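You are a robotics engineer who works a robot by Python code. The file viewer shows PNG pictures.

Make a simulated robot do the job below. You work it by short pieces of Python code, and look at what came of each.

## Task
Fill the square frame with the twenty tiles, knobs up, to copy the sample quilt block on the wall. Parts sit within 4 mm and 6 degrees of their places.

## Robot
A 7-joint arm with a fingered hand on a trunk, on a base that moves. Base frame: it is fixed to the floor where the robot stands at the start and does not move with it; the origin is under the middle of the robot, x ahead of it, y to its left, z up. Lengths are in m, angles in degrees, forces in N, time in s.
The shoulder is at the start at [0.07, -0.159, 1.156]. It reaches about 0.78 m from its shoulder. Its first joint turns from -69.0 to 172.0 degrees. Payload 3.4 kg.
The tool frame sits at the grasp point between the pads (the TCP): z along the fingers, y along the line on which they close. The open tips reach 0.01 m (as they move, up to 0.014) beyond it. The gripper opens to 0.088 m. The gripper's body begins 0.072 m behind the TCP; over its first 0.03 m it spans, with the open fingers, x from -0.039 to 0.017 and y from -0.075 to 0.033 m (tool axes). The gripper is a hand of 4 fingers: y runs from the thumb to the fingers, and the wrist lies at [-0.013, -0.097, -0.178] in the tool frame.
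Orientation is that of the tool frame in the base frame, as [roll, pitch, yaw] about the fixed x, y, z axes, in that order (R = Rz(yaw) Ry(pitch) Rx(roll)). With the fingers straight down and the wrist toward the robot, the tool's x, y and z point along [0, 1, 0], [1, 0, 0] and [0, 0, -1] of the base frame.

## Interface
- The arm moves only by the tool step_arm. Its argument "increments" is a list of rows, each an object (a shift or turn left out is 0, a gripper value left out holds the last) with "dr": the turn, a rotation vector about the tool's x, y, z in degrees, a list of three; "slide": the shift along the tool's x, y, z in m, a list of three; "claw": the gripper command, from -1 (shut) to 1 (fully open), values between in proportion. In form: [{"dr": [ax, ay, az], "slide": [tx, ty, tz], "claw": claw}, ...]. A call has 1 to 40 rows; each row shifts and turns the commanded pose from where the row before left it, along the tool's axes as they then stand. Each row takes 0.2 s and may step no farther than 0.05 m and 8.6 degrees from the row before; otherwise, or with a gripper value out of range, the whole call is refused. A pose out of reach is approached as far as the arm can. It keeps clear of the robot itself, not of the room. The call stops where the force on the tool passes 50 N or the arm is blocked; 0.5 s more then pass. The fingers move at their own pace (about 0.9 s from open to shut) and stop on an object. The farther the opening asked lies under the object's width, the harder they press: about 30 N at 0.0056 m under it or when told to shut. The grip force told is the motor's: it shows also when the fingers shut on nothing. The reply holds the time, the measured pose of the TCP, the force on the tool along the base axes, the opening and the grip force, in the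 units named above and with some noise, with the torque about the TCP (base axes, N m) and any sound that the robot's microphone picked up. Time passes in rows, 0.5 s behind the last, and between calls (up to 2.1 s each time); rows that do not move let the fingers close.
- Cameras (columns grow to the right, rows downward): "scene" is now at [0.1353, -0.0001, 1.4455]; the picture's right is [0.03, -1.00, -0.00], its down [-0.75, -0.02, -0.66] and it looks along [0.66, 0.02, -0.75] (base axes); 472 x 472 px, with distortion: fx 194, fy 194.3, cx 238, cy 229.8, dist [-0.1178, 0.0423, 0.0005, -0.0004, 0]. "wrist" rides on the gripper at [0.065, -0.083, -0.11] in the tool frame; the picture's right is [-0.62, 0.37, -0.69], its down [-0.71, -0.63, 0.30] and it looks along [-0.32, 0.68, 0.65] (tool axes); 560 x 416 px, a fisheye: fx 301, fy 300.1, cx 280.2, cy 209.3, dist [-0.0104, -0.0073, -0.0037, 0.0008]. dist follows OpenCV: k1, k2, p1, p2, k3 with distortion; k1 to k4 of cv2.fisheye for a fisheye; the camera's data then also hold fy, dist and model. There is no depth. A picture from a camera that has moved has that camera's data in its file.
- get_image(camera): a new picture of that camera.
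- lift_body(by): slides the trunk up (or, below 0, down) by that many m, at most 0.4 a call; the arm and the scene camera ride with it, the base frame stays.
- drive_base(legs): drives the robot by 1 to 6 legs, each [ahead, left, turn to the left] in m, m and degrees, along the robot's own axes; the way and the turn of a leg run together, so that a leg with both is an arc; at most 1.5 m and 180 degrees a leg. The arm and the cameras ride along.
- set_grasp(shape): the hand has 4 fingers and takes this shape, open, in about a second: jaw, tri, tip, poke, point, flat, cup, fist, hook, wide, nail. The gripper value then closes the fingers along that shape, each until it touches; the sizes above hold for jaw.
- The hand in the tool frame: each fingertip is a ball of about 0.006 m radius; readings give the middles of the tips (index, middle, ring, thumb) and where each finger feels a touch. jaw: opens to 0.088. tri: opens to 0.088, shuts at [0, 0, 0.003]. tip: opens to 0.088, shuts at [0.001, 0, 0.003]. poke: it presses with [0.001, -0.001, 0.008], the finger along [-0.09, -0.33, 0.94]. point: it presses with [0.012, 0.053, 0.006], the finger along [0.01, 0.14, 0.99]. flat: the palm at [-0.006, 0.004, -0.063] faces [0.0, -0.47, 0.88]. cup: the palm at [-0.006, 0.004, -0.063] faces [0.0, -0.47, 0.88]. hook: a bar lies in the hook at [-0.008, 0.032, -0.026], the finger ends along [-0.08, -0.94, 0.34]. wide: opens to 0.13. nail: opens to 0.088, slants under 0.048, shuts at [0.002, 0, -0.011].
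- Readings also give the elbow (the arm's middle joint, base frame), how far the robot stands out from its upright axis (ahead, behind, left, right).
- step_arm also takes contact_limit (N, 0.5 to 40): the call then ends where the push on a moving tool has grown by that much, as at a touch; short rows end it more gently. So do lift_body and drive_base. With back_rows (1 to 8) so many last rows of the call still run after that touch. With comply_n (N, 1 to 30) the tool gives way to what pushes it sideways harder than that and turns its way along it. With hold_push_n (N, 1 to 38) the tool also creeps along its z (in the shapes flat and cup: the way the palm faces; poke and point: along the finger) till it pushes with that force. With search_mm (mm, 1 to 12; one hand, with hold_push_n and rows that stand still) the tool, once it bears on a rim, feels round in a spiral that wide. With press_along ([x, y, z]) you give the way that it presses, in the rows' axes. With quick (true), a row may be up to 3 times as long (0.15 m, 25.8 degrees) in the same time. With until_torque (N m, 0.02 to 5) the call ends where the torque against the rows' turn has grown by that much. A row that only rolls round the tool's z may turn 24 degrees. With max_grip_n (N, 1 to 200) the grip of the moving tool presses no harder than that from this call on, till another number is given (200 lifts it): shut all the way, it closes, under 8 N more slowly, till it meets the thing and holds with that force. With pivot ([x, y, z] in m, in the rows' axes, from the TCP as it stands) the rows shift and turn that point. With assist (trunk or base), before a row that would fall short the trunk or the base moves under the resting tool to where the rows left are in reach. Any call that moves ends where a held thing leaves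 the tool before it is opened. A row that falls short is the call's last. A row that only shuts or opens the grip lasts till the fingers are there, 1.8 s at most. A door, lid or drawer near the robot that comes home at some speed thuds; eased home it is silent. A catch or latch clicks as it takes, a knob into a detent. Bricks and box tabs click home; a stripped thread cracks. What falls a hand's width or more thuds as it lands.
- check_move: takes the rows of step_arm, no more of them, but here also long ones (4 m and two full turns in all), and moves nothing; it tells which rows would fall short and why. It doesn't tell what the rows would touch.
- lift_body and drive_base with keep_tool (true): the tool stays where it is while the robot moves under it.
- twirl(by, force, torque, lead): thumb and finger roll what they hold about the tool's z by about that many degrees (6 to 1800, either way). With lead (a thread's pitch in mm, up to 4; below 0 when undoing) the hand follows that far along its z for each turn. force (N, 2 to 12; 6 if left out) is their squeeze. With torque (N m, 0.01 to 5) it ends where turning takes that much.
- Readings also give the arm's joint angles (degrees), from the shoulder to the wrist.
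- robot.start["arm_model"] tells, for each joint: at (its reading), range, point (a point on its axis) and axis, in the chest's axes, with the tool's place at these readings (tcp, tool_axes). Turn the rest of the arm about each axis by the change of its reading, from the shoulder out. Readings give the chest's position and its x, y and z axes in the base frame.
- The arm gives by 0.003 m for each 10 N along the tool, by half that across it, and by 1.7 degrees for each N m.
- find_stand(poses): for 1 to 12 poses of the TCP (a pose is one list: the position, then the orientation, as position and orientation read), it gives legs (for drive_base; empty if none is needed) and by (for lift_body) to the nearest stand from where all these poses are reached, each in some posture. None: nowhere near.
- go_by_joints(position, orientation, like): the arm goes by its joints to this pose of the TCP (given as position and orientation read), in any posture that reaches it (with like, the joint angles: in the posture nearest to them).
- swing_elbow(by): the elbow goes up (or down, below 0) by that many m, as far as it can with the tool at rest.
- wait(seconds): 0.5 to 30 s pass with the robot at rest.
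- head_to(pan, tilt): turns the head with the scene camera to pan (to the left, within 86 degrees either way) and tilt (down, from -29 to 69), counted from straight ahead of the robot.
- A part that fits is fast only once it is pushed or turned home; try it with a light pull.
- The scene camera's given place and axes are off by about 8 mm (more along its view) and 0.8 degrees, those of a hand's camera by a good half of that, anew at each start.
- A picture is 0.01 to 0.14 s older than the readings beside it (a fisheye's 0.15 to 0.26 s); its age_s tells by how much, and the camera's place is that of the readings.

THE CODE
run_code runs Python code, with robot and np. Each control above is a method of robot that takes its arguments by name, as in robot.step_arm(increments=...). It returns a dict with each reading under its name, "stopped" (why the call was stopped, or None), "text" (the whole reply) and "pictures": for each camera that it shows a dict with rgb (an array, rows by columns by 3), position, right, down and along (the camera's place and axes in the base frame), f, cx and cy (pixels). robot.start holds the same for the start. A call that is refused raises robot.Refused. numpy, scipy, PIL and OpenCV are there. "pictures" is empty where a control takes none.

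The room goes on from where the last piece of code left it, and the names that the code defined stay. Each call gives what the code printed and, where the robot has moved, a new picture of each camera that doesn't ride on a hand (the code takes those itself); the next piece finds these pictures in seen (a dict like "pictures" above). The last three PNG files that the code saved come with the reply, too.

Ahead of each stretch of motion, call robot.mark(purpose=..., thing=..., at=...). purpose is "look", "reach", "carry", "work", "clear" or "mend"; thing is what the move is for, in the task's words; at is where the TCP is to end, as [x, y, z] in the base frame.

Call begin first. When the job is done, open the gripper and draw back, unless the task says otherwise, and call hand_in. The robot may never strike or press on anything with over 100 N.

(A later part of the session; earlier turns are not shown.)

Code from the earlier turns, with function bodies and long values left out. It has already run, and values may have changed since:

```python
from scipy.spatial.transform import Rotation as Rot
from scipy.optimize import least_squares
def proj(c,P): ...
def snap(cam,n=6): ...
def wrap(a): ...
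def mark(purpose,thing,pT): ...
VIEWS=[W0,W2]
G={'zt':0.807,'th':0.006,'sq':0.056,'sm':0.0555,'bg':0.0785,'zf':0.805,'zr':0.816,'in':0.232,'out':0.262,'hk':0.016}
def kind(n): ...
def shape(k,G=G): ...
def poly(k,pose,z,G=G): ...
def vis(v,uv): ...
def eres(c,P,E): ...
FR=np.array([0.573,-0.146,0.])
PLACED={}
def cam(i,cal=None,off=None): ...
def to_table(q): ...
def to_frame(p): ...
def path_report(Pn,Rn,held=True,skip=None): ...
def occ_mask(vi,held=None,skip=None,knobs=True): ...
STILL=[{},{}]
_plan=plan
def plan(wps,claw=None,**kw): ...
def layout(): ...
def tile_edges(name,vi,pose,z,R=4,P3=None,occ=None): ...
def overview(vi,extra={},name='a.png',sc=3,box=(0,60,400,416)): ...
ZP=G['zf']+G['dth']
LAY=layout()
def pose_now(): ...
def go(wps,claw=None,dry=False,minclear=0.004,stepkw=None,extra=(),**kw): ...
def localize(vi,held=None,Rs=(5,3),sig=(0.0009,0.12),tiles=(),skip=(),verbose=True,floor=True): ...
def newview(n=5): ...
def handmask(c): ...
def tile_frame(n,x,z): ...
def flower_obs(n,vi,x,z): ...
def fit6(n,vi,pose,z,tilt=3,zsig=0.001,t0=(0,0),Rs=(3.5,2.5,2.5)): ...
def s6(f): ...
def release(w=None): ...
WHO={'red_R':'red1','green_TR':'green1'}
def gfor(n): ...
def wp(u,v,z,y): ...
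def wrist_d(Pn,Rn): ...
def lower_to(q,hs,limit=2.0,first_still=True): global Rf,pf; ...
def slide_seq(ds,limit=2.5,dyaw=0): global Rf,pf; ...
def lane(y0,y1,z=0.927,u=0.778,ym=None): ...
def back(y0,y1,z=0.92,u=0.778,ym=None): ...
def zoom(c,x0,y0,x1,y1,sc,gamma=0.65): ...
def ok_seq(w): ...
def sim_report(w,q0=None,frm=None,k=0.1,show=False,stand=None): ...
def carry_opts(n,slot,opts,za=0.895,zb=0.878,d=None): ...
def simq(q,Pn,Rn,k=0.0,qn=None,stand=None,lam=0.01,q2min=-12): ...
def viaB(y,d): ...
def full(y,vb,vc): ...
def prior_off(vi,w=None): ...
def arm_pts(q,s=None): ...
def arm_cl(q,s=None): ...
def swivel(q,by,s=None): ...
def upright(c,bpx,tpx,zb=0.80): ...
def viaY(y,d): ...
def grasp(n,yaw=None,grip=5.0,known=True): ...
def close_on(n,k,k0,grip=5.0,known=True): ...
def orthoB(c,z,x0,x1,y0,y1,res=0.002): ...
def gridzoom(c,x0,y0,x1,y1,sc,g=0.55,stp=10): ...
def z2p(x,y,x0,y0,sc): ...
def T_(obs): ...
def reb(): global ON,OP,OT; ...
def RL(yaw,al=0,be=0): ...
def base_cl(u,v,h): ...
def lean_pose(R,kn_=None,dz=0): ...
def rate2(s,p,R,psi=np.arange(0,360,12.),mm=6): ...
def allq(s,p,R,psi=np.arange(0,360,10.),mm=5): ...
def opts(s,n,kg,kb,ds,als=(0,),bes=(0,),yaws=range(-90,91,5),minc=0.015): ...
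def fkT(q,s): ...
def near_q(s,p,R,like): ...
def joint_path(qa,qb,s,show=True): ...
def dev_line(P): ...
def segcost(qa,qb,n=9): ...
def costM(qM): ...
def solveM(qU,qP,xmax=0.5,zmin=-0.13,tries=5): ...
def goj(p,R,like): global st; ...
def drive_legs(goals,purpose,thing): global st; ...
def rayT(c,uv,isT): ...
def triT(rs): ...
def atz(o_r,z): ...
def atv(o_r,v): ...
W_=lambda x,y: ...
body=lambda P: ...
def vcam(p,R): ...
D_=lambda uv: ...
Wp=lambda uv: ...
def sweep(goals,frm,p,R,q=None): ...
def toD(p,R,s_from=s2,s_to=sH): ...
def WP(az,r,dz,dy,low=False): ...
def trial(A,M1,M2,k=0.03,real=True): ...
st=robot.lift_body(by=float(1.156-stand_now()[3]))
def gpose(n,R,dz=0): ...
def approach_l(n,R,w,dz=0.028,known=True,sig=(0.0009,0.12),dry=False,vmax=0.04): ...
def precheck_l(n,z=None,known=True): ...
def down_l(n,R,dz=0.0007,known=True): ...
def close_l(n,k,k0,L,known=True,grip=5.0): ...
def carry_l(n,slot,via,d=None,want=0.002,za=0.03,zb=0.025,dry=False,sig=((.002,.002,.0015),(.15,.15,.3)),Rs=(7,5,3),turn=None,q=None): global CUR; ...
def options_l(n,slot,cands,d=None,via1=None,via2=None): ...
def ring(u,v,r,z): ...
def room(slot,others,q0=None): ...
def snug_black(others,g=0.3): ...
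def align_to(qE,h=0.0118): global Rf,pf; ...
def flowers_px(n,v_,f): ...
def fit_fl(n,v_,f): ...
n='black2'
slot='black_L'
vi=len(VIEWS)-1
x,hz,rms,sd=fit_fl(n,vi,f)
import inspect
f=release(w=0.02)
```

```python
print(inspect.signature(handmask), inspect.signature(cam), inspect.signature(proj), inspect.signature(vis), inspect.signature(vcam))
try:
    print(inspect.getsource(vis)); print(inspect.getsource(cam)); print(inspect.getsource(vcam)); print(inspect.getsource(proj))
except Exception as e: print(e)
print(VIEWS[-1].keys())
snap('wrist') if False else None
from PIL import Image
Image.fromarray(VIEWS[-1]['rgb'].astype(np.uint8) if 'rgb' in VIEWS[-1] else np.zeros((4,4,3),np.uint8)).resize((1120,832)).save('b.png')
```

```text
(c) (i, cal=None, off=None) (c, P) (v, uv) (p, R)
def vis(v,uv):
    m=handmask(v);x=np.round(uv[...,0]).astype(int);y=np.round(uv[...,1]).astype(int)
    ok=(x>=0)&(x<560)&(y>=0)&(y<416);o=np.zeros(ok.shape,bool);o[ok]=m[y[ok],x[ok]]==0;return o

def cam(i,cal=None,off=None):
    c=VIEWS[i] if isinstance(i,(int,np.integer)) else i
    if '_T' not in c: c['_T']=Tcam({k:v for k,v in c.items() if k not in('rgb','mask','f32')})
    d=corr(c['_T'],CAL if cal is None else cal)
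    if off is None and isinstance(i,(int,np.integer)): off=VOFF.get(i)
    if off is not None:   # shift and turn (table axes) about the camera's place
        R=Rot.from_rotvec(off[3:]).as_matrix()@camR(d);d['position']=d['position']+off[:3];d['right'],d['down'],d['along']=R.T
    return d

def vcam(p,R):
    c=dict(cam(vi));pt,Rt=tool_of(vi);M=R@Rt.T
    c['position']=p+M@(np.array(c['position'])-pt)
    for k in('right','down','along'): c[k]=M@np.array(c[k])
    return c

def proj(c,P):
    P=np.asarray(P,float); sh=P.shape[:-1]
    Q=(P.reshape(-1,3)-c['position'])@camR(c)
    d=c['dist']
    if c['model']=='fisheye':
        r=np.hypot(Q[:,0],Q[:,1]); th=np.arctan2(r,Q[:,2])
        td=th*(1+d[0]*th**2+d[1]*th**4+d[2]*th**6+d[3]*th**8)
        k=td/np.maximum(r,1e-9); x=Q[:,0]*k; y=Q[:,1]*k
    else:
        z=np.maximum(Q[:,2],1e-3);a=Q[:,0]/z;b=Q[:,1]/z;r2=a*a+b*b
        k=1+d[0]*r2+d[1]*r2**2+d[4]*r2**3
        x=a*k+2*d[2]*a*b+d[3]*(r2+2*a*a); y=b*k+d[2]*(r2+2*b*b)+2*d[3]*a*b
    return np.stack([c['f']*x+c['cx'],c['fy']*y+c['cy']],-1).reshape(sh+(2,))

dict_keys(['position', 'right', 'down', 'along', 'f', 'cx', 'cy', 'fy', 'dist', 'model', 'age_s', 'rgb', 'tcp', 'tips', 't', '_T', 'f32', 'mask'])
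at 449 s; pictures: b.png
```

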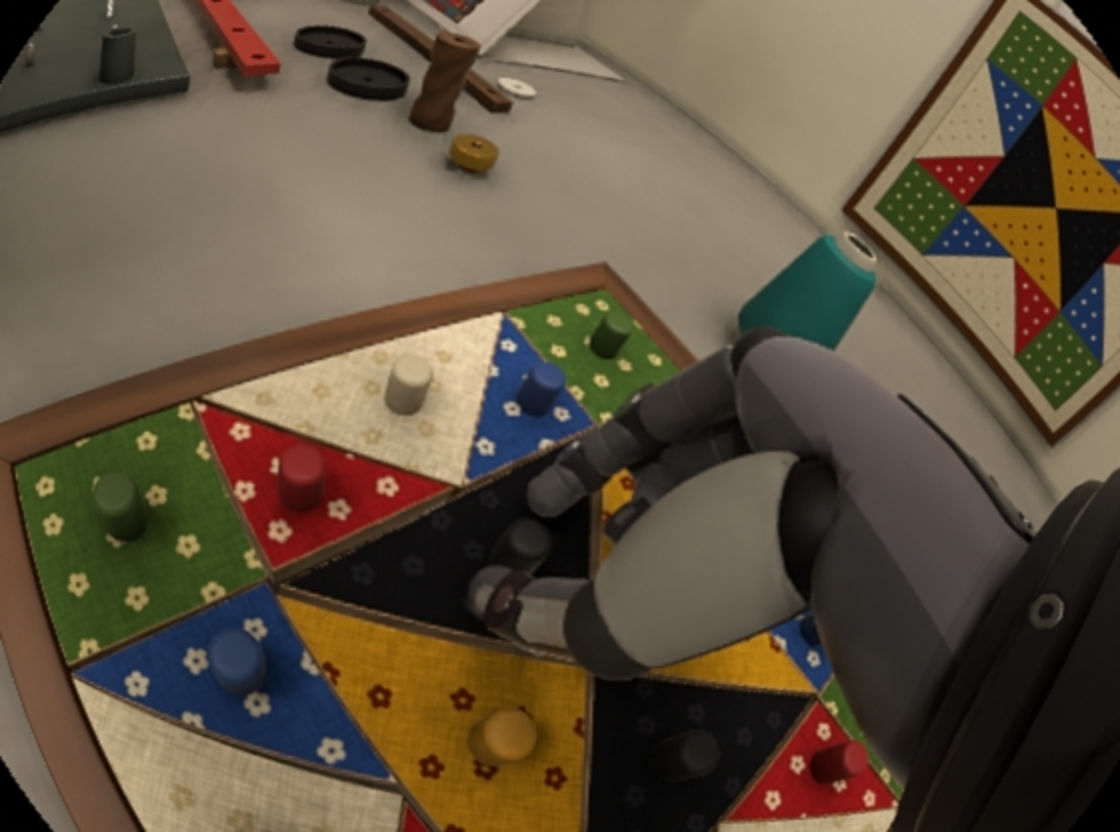

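```python
vi=len(VIEWS)-1
p0,R0=pose_now()
gx=np.linspace(-0.12,0.12,13)
GP=np.array([[*to_table(np.array([a,b,0.]))[:2],ZP] for a in gx for b in gx])
import cv2
M=handmask(VIEWS[vi]).astype(np.uint8); Md=cv2.dilate(M,np.ones((15,15),np.uint8))
def score(p,R):
    c=vcam(p,R);uv=proj(c,GP);x=np.round(uv[:,0]).astype(int);y=np.round(uv[:,1]).astype(int)
    ok=(x>=5)&(x<555)&(y>=5)&(y<411)&(np.hypot(x-280,y-209)<300);o=np.zeros(len(x),bool);o[ok]=Md[y[ok],x[ok]]==0
    return o.mean(),np.linalg.norm(GP-c['position'],axis=1).max(),np.linalg.norm(GP-c['position'],axis=1).mean()
res=[]
sh=np.array([0.478,0.123,1.159])
for u in np.arange(0.44,0.64,0.02):
  for v in np.arange(-0.34,-0.08,0.02):
    for z in (0.9,0.92,0.95,0.98,1.01):
      for yaw in (0,13,27,40):
        for al,be in ((None,None),):
            R=Rot.from_euler('z',yaw-27,degrees=True).as_matrix()@R0
            p=np.array([u,v,z]);s=score(p,R)
            w=np.linalg.norm(p+R@np.array([-0.013,-0.097,-0.178])-sh)
            res.append((s[0],s[1],s[2],u,v,z,yaw,w,np.linalg.norm(p-p0)))
res=np.array(res);ok=res[(res[:,7]>0.28)&(res[:,7]<0.55)]
o=ok[np.lexsort((ok[:,2],-ok[:,0].round(2)))]
np.set_printoptions(suppress=True,linewidth=160)
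print(o[:25].round(3))
o2=ok[ok[:,0]>0.97];print(o2[np.argsort(o2[:,8])][:10].round(3))
```

```text
[[ 1.     0.462  0.334  0.44  -0.28   0.9    0.     0.518  0.225]
 [ 1.     0.457  0.334  0.46  -0.28   0.92   0.     0.509  0.221]
 [ 1.     0.473  0.341  0.44  -0.3    0.9    0.     0.537  0.241]
 [ 1.     0.472  0.346  0.44  -0.28   0.92   0.     0.515  0.232]
 [ 1.     0.482  0.354  0.44  -0.3    0.92   0.     0.534  0.247]
 [ 1.     0.473  0.355  0.46  -0.28   0.95   0.     0.505  0.234]
 [ 1.     0.483  0.362  0.46  -0.3    0.95   0.     0.524  0.249]
 [ 1.     0.486  0.367  0.44  -0.28   0.95   0.     0.51   0.244]
 [ 1.     0.476  0.368  0.48  -0.28   0.98   0.     0.498  0.241]
 [ 1.     0.496  0.374  0.44  -0.3    0.95   0.     0.53   0.259]
 [ 1.     0.489  0.378  0.46  -0.28   0.98   0.     0.503  0.25 ]
 [ 1.     0.507  0.381  0.44  -0.32   0.95   0.     0.549  0.273]
 [ 1.     0.499  0.384  0.46  -0.3    0.98   0.     0.522  0.264]
 [ 1.     0.502  0.388  0.44  -0.28   0.98   0.     0.508  0.26 ]
 [ 1.     0.51   0.392  0.46  -0.32   0.98   0.     0.542  0.278]
 [ 1.     0.512  0.395  0.44  -0.3    0.98   0.     0.527  0.273]
 [ 1.     0.505  0.398  0.48  -0.3    1.01   0.     0.517  0.274]
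 [ 1.     0.523  0.402  0.44  -0.32   0.98   0.     0.546  0.287]
 [ 1.     0.517  0.407  0.46  -0.3    1.01   0.     0.521  0.281]
 [ 1.     0.527  0.414  0.46  -0.32   1.01   0.     0.541  0.295]
 [ 1.     0.529  0.417  0.44  -0.3    1.01   0.     0.527  0.29 ]
 [ 1.     0.539  0.424  0.44  -0.32   1.01   0.     0.546  0.304]
 [ 0.994  0.448  0.321  0.46  -0.28   0.9    0.     0.513  0.214]
 [ 0.988  0.443  0.323  0.48  -0.28   0.92   0.     0.505  0.211]
 [ 0.988  0.459  0.329  0.46  -0.3    0.9    0.     0.532  0.23 ]]
[[ 0.97   0.43   0.313  0.5   -0.28   0.92   0.     0.501  0.202]
 [ 0.982  0.434  0.309  0.48  -0.28   0.9    0.     0.509  0.204]
 [ 0.988  0.443  0.323  0.48  -0.28   0.92   0.     0.505  0.211]
 [ 0.976  0.444  0.316  0.5   -0.3    0.9   13.     0.542  0.212]
 [ 0.994  0.448  0.321  0.46  -0.28   0.9    0.     0.513  0.214]
 [ 0.982  0.446  0.335  0.5   -0.28   0.95   0.     0.497  0.217]
 [ 0.976  0.457  0.327  0.48  -0.3    0.9   13.     0.545  0.22 ]
 [ 0.97   0.445  0.317  0.48  -0.3    0.9    0.     0.528  0.22 ]
 [ 1.     0.457  0.334  0.46  -0.28   0.92   0.     0.509  0.221]
 [ 0.994  0.459  0.345  0.48  -0.28   0.95   0.     0.501  0.225]]
at 449 s; pictures: none, as the robot has not moved
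```

```python
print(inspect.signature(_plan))
Re=Rot.from_euler('z',0-27,degrees=True).as_matrix()@R0
pe=np.array([0.485,-0.275,0.955])
w=[(p0+[0,0,0.06],R0),(pe,Re)]
print(score(pe,Re))
print(sim_report(w,show=True))
rows,Pn,Rn=plan(w,1.0,wmax=8.3,clawspan=(0.4,1.0))
print(path_report(Pn,Rn,held=False))
for r,p in zip(rows,Pn): print(p.round(4),r)
go(w,1.0,dry=True,wmax=8.3,clawspan=(0.4,1.0))
```

```text
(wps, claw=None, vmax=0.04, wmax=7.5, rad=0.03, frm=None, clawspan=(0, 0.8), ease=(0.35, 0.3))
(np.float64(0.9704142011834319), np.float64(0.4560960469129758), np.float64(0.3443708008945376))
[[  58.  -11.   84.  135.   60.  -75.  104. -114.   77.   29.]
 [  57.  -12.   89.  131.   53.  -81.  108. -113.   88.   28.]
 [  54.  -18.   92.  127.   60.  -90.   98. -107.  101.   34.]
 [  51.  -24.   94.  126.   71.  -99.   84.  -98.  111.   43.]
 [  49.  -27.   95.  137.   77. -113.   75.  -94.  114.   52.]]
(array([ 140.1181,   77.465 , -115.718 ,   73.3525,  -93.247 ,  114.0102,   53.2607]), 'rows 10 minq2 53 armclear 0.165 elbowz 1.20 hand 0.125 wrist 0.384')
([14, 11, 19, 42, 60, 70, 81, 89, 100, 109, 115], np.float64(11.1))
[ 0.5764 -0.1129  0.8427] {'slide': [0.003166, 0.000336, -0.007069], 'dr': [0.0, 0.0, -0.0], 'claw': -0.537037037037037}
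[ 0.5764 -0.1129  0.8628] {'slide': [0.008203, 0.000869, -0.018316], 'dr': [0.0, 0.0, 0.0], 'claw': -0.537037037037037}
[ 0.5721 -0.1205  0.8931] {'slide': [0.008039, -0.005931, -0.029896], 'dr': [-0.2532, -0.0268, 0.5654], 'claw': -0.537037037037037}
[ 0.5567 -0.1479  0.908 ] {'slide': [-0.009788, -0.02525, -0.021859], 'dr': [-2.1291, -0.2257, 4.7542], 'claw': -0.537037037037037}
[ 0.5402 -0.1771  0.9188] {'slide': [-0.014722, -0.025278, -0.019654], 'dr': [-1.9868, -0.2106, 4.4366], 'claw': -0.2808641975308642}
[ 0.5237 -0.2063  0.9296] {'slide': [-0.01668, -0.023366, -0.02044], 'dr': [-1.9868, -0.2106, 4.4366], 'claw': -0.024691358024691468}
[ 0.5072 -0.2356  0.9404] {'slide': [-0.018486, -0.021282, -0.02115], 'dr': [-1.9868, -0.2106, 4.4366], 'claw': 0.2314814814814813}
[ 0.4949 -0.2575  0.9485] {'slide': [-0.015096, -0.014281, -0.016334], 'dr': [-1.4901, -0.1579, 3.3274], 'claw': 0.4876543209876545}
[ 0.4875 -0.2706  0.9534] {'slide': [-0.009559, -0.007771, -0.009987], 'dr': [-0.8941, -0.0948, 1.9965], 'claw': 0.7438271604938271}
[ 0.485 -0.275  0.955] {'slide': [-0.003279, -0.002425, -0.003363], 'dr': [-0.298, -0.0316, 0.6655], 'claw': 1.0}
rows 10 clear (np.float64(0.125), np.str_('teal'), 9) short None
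at 449 s; pictures: scene
```

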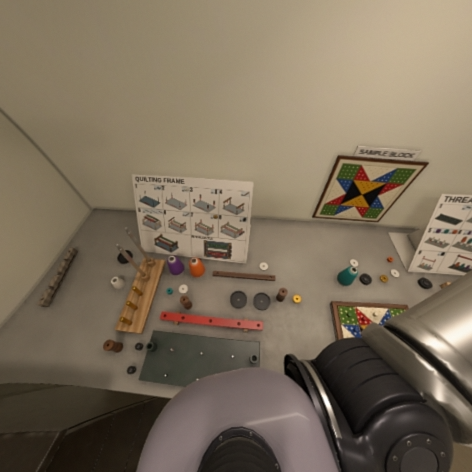

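```python
mark('clear','black tile',pe)
go(w,1.0,wmax=8.3,clawspan=(0.4,1.0),extra=STILL)
vi=newview();EF,ET=localize(vi,Rs=(6,4,3),sig=(0.002,0.3))
overview(vi,box=(0,0,560,416),sc=2)
Image.fromarray(VIEWS[vi]['rgb'].astype(np.uint8)).resize((1400,1040),Image.LANCZOS).save('b.png')
```

```text
t 452.7 p [ 0.4869 -0.2741  0.9563] yaw -0.02 z [ 0.037  0.407 -0.913] F [-0.8, -0.3, -0.5] w 0.088 g 0.0 q [142.6, 76.2, -117.2, 74.1, -94.7, 113.3, 52.9]  
    {'mean force': [-0.1, 0.08, 0.05], "joints allow a turn about the tool's z of": [120.0, -10.0]}
view 176 vs prior [-0.   0.7 -0.2] [ 0.05 -0.08 -0.04] nF [0, 0, 25] nT 0 mad 0.08
at 453 s; pictures: scene, a.png, b.png
```

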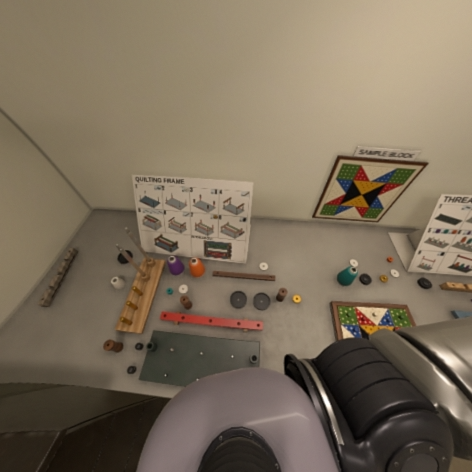

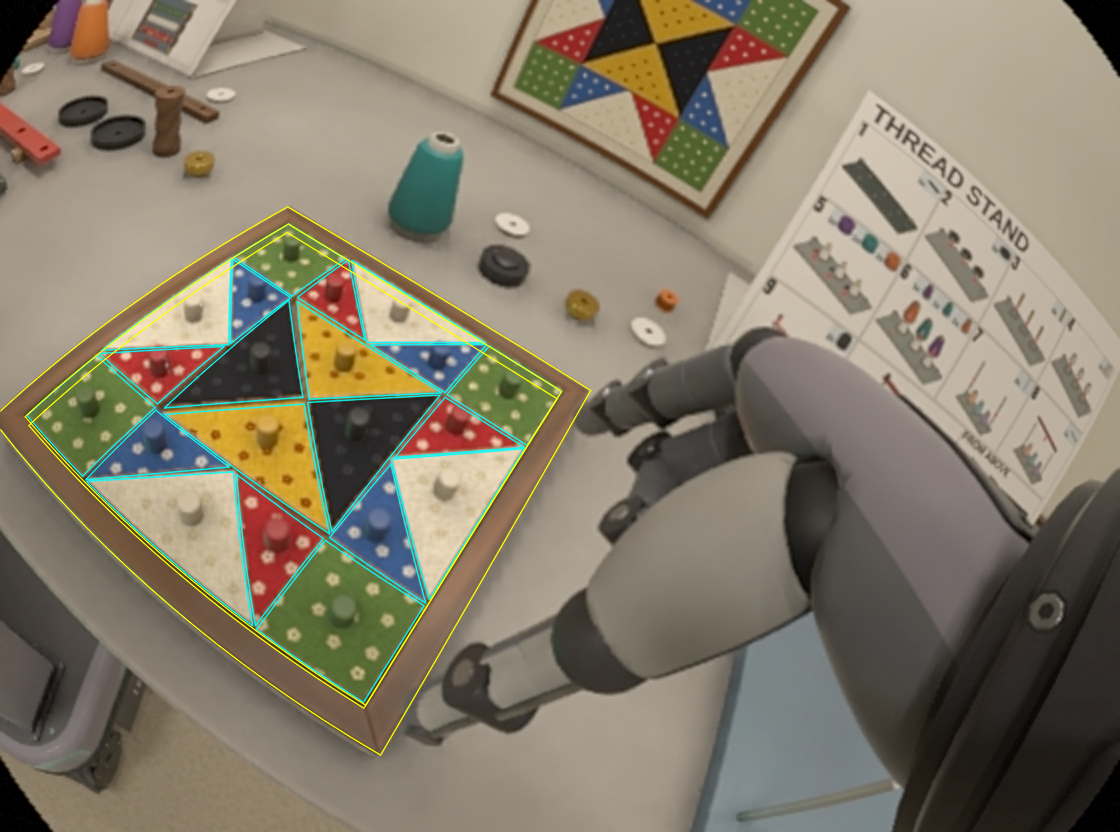

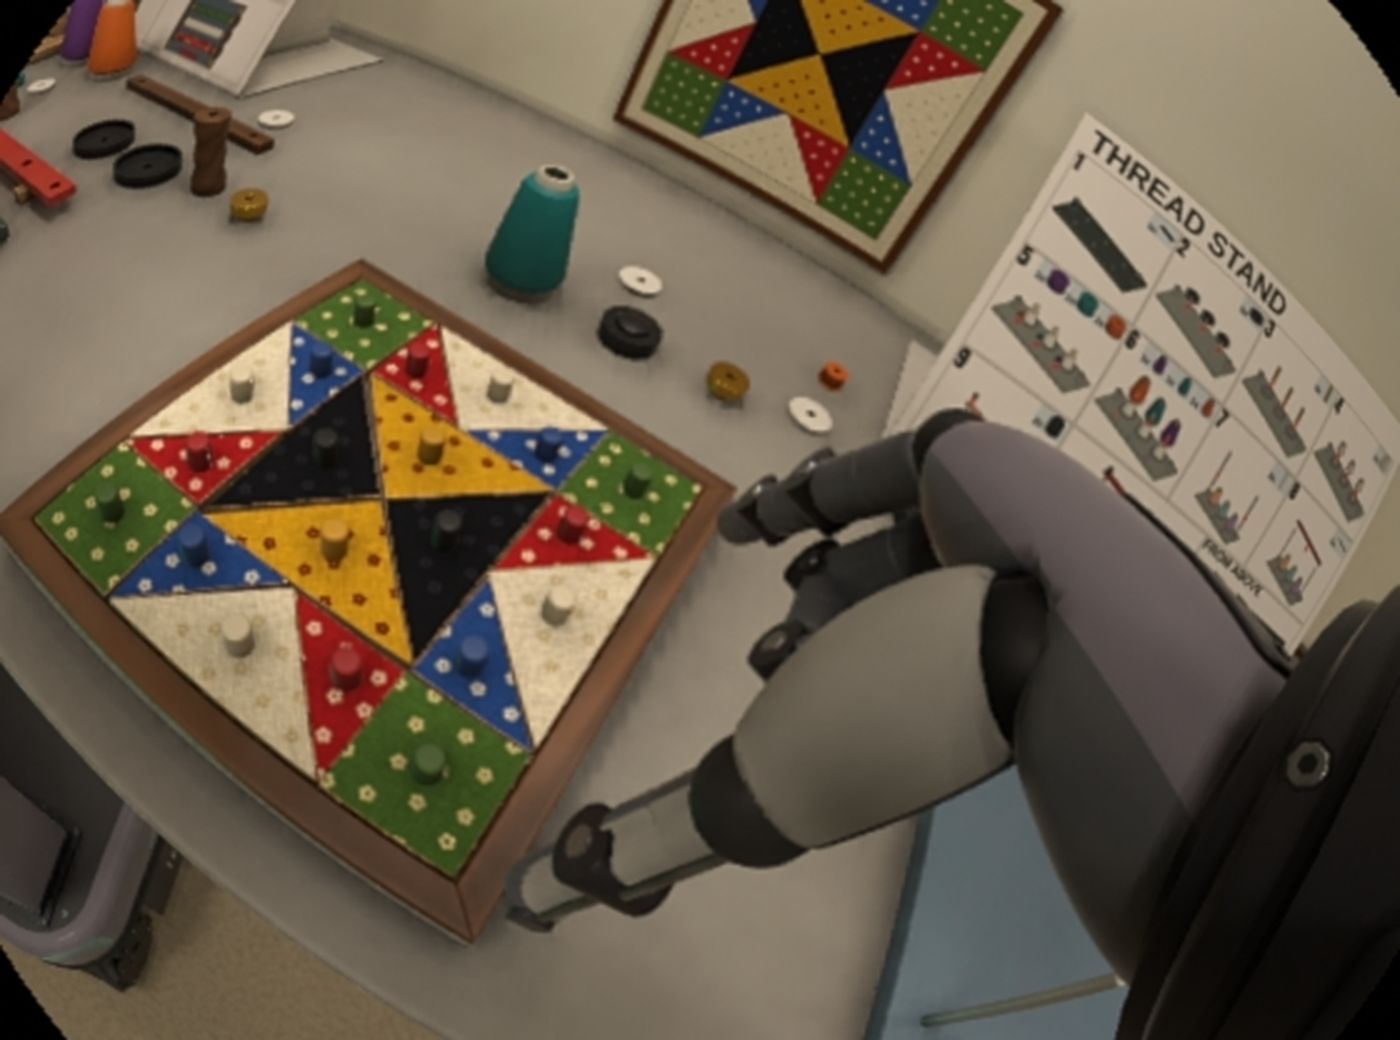

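```python
c=cam(vi)
print('slot        stored-LAY           fresh fit - LAY        flat')
oc=occ_mask(vi,None)
worst=[]
for s in PLACED:
    q0=PLACED[s];d0=wrap(np.array(q0)-np.array(LAY[s]))*[1000,1000,1]
    p0_=to_table(q0);p=p0_.copy();g=gfor(s)
    for R in (3.5,2.5):
        E=tile_edges(s,vi,None,None,R,poly(kind(s),p,ZP,g),oc)
        def ff(x):
            r=eres(c,poly(kind(s),x,ZP,g),E);return np.r_[np.sign(r)*0.4*np.sqrt(np.log1p((r/0.4)**2)),(x-p0_)/[0.003,0.003,4]*0.5]
        if len(E)>=4: p=least_squares(ff,p,x_scale=[.001,.001,1]).x
    d1=wrap(to_frame(p)-np.array(LAY[s]))*[1000,1000,1]
    try: fl=s6(fit6(WHO[s],vi,p,ZP,tilt=2,zsig=0.002))
    except Exception as e: fl=str(e)
    print('%-9s'%s,d0.round(1),d1.round(1),len(E),fl)
# top-down view of the frame from this picture
n=900;g_=np.linspace(0.135,-0.135,n);A,B=np.meshgrid(g_,g_,indexing='ij')
a=np.radians(FR[2]);X=np.stack([FR[0]+A*np.cos(a)-B*np.sin(a),FR[1]+A*np.sin(a)+B*np.cos(a),np.full_like(A,ZP)],-1)
uv=proj(c,X).astype(np.float32);im=cv2.remap(VIEWS[vi]['rgb'].astype(np.uint8),uv[...,0],uv[...,1],cv2.INTER_CUBIC)
Image.fromarray(im).save('a.png')
sc=seen['scene']['rgb'];Image.fromarray(sc[135:235,300:440]).resize((1120,800),Image.LANCZOS).save('b.png')
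```

```text
slot        stored-LAY           fresh fit - LAY        flat
red_R     [-0.6 -0.5 -0.1] [ 0.5  0.1 -0.2] 11 dz -1.2 tilt [-0.3  1.5] sd [1.7 1.5 1.3] edges 11/11 flowers 0 rms 0.00
green_TR  [-0.  -1.  -0.3] [ 0.3 -0.1  0.3] 13 dz -2.5 tilt [0.1 1.5] sd [1.1 0.9 0.5] edges 15/15 flowers 0 rms 0.00
green_BR  [-0.8  0.2 -0.1] [-0.   0.7 -0.3] 20 dz -1.0 tilt [-1.5 -0.2] sd [0.8 0.9 0.7] edges 21/21 flowers 6 rms 0.19
cream_R   [-0.  -0.2 -0.1] [ 0.4  0.2 -0. ] 24 dz 2.1 tilt [ 0.  -0.6] sd [0.8 0.5 0.4] edges 24/24 flowers 13 rms 0.14
blue_R    [-0.5 -0.5 -1. ] [ 0.4  0.1 -1.1] 15 dz -1.2 tilt [0.5 0.5] sd [1.2 0.9 0.8] edges 15/15 flowers 4 rms 0.06
blue_T    [ 0.2 -0.9  0.1] [ 1.5 -0.1 -0. ] 7 dz -1.6 tilt [-1.1  1.3] sd [1.9 1.1 0.9] edges 9/9 flowers 2 rms 0.33
green_TL  [-0.3  0.2 -0.6] [0.3 0.6 0.1] 13 dz -1.3 tilt [-0.6  1.2] sd [1.4 0.5 0.5] edges 15/15 flowers 3 rms 0.19
cream_L   [ 1.   0.1 -0.1] [ 2.4  0.3 -0.2] 19 dz 0.9 tilt [ 0.6 -0.1] sd [1.  0.5 0.4] edges 20/20 flowers 4 rms 0.09
blue_L    [-0.4 -0.5 -0.1] [ 0.5 -0.6 -0.3] 8 dz -0.6 tilt [1.2 1.4] sd [1.6 0.8 1.2] edges 9/9 flowers 2 rms 0.09
black_R   [0.7 0.  1. ] [2.2 0.6 0.6] 24 dz -1.7 tilt [ 1.4 -1.2] sd [1.1 0.7 0.6] edges 24/24 flowers 4 rms 0.22
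cream_T   [ 0.7 -0.3 -0.4] [ 1.  -1.3 -0.4] 16 dz 1.9 tilt [ 0.1 -0.6] sd [1.  0.4 0.5] edges 20/20 flowers 8 rms 0.17
red_T     [ 0.7 -0.3  0.7] [1.6 0.  0.3] 7 dz -0.4 tilt [0.  0.7] sd [1.7 1.3 1.2] edges 6/6 flowers 1 rms 0.03
red_B     [ 0.1 -0.3 -0.1] [ 1.1  0.2 -0.2] 16 dz -1.5 tilt [-0.  -0.1] sd [1.3 0.9 1.1] edges 15/15 flowers 3 rms 0.11
yellow_T  [ 0.6 -1.3  0.5] [ 1.3 -0.5  0.3] 17 dz -1.1 tilt [ 0.1 -0.2] sd [1.1 0.4 0.6] edges 16/17 flowers 5 rms 0.06
cream_B   [-0.3 -0.3  0. ] [ 0.5 -0.2 -0.2] 27 dz 1.0 tilt [ 1.3 -1. ] sd [1.3 1.1 0.9] edges 27/27 flowers 0 rms 0.00
green_BL  [-0.2  0.3 90.1] [ 0.8  0.6 90.2] 16 dz -1.7 tilt [-0.   0.4] sd [1.1 0.5 0.6] edges 16/16 flowers 3 rms 0.08
red_L     [0.4 0.8 0.7] [1.7 0.9 0.5] 10 dz -0.6 tilt [-0.2 -0.1] sd [1.7 0.8 0.8] edges 10/10 flowers 2 rms 0.06
blue_B    [0.  0.1 1.5] [0.8 0.3 1.3] 14 dz -2.5 tilt [-0.9  1.2] sd [1.2 0.9 0.9] edges 14/14 flowers 3 rms 0.16
yellow_B  [-0.3 -2.5  1.6] [ 1.1 -1.5  0.9] 24 dz 2.5 tilt [ 1.2 -1.7] sd [1.  0.6 0.6] edges 24/24 flowers 3 rms 0.26
black_L   [-0.2 -0.5  1.9] [1.1 0.3 2. ] 21 dz -0.7 tilt [-0.3  0.4] sd [1.  0.6 0.6] edges 19/21 flowers 4 rms 0.14
at 453 s; pictures: a.png, b.png
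```

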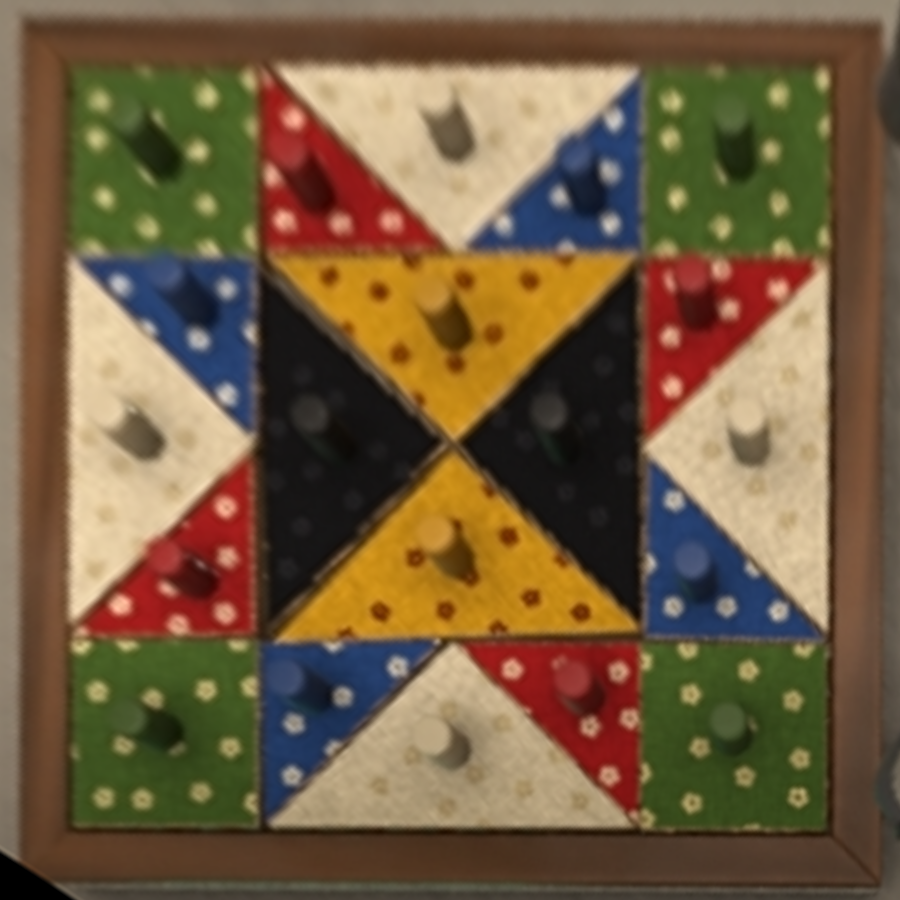

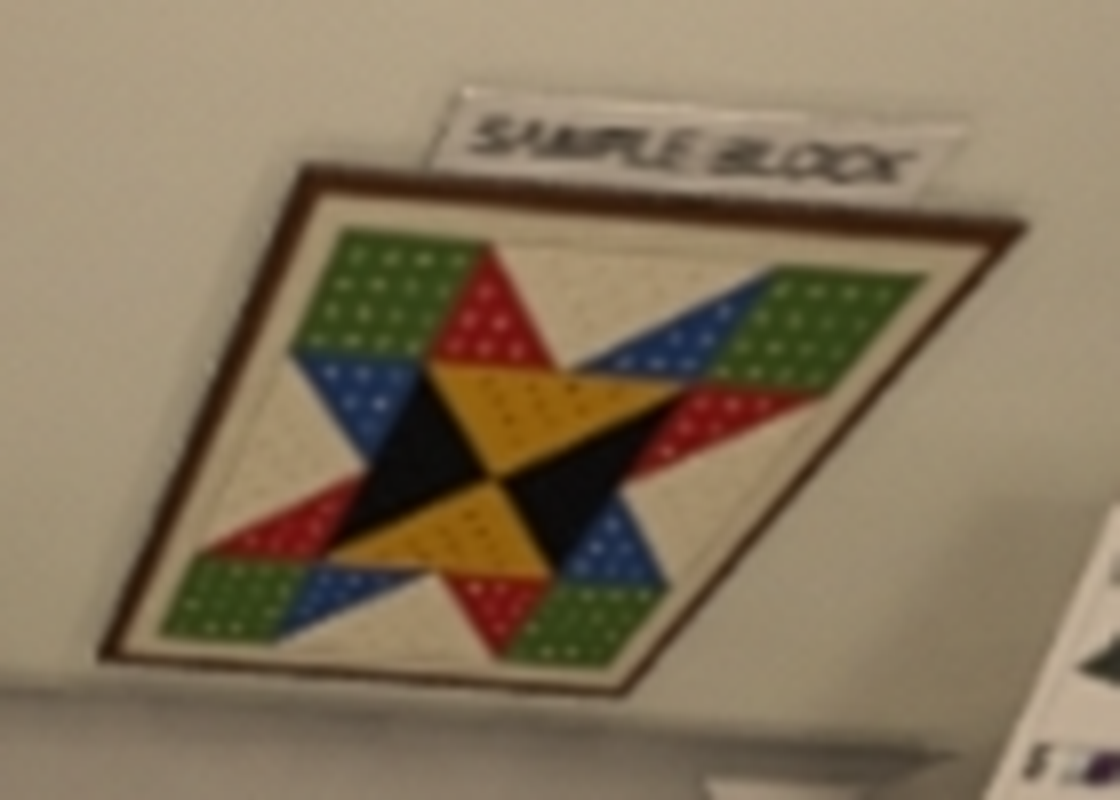

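```python
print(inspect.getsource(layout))
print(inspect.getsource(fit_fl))
for s in LAY: print('%-9s'%s,(np.array(LAY[s])*[1000,1000,1]).round(1),(np.array(PLACED[s])*[1000,1000,1]).round(1))
for k in ('yellow','cream','red','green'): print(k,(shape(k)*1000).round(1).tolist())
```

```text
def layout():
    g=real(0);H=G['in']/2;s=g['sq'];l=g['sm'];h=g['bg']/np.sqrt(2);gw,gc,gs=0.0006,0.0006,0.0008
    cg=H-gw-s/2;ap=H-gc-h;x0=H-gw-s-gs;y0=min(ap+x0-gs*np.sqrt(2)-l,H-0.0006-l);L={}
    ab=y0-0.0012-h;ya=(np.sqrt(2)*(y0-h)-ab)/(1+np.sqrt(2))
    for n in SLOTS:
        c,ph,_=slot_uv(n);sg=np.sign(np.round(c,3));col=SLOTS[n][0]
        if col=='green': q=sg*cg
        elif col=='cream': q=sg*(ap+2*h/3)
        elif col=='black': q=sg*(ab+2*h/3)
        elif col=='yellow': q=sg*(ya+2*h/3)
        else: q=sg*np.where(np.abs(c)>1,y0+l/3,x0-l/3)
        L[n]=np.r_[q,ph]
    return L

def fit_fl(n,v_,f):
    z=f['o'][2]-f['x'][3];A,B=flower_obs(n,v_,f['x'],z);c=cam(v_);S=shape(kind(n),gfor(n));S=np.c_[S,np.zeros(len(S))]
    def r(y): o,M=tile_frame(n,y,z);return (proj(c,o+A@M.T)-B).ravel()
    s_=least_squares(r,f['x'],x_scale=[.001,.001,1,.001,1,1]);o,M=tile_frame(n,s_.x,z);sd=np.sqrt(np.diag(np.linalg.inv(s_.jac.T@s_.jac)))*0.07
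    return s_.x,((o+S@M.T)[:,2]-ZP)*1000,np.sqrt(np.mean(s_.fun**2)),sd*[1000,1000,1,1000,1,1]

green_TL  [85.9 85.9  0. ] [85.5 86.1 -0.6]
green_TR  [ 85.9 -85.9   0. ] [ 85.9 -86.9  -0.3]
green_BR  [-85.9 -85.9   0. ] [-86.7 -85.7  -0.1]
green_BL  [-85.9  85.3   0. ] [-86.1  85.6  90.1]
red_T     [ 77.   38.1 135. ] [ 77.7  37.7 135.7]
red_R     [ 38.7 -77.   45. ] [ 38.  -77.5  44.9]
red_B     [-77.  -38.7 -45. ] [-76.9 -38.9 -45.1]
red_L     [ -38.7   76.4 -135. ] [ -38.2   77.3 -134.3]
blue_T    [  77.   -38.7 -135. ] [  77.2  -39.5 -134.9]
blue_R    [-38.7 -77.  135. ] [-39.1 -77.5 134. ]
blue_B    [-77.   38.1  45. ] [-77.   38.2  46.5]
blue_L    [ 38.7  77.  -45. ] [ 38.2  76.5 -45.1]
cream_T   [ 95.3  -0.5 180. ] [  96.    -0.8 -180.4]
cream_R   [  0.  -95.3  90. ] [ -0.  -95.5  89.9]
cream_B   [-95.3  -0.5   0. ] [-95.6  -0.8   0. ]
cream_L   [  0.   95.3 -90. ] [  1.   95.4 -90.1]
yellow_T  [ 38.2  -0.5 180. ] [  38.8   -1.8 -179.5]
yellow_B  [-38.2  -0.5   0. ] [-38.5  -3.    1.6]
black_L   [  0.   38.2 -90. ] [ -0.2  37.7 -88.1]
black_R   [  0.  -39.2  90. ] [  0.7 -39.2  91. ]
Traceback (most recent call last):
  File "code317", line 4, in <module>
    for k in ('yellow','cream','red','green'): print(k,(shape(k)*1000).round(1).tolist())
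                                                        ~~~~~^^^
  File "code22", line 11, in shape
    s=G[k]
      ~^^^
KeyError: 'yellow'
at 453 s; pictures: none, as the robot has not moved
```

```python
n=WHO['yellow_B'];print(n,kind(n),(shape(kind(n),gfor(n))*1000).round(1).tolist(),G)
for v_ in range(164,177):
    try:
        p=to_table(PLACED['yellow_B']);f=fit6(n,v_,p,ZP,tilt=0.01,zsig=0.00002)
        A,B=flower_obs(n,v_,f['x'],ZP);c_=cam(v_)
        if len(A)>=3:
            def r(y):
                o,M=tile_frame(n,np.r_[y,0,0,0],ZP);return (proj(c_,o+A@M.T)-B).ravel()
            s_=least_squares(r,f['x'][:3],x_scale=[.001,.001,1]);qq=(to_frame(s_.x)*[1000,1000,1]).round(2);rm=np.sqrt(np.mean(s_.fun**2))
        else: qq=None;rm=0
        print(v_,VIEWS[v_]['t'],'cam',c_['position'].round(3),'edges+fl',(to_frame(f['x'][:3])*[1000,1000,1]).round(2),f['inl'],f['n'],'flowers',len(A),qq,round(rm,2))
    except Exception as e: print(v_,'err',e)
```

```text
yellow1 bg [[36.4, 0.0], [-18.2, 54.5], [-18.2, -54.5]] {'zt': 0.8081351102102783, 'th': 0.006, 'sq': 0.05484188918365859, 'sm': 0.05407408761257667, 'bg': 0.0771314214452114, 'zf': 0.813202115446456, 'zr': 0.8208315212598006, 'in': 0.22898647338084613, 'out': 0.2608532604329554, 'hk': 0.016, 'cr': 0.0019382711339090348, 'dth': 0.008912822000453293}
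164 429.4 cam [ 0.457 -0.147  0.957] edges+fl [-38.65  -2.49  -0.04] 31 37 flowers 4 [-38.71  -2.41   0.11] 0.17
165 430.8 cam [ 0.457 -0.146  0.958] edges+fl [-37.77  -1.69   1.06] 31 37 flowers 4 [-37.71  -1.82   1.21] 0.32
166 432.2 cam [ 0.457 -0.146  0.958] edges+fl [-38.36  -2.31   1.43] 29 34 flowers 2 None 0
167 err arrays used as indices must be of integer (or boolean) type
168 err arrays used as indices must be of integer (or boolean) type
169 err arrays used as indices must be of integer (or boolean) type
170 442.2 cam [ 0.494 -0.136  0.974] edges+fl [-38.37  -2.13   1.61] 26 34 flowers 3 [-38.52  -2.2    1.58] 0.04
171 443.2 cam [ 0.499 -0.135  0.973] edges+fl [-38.38  -2.11   1.6 ] 26 34 flowers 3 [-38.54  -2.17   1.56] 0.05
172 444.9 cam [ 0.496 -0.148  0.969] edges+fl [-38.37  -2.06   1.63] 26 34 flowers 3 [-38.52  -2.11   1.57] 0.05
173 446.7 cam [ 0.496 -0.145  0.959] edges+fl [-38.3   -1.69   1.65] 25 34 flowers 3 [-38.53  -2.1    1.58] 0.06
174 447.8 cam [ 0.495 -0.14   0.958] edges+fl [-38.41  -1.81   1.65] 26 34 flowers 3 [-38.61  -2.06   1.58] 0.05
175 449.3 cam [ 0.495 -0.14   0.958] edges+fl [-38.45  -1.85   1.53] 22 29 flowers 3 [-38.59  -2.07   1.59] 0.05
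176 452.7 cam [ 0.402 -0.261  1.08 ] edges+fl [-37.2   -2.13   0.96] 18 24 flowers 3 [-37.53  -1.9    1.52] 0.12
at 453 s; pictures: none, as the robot has not moved
```

Request:
hand_in()

```text
Handed in.
```

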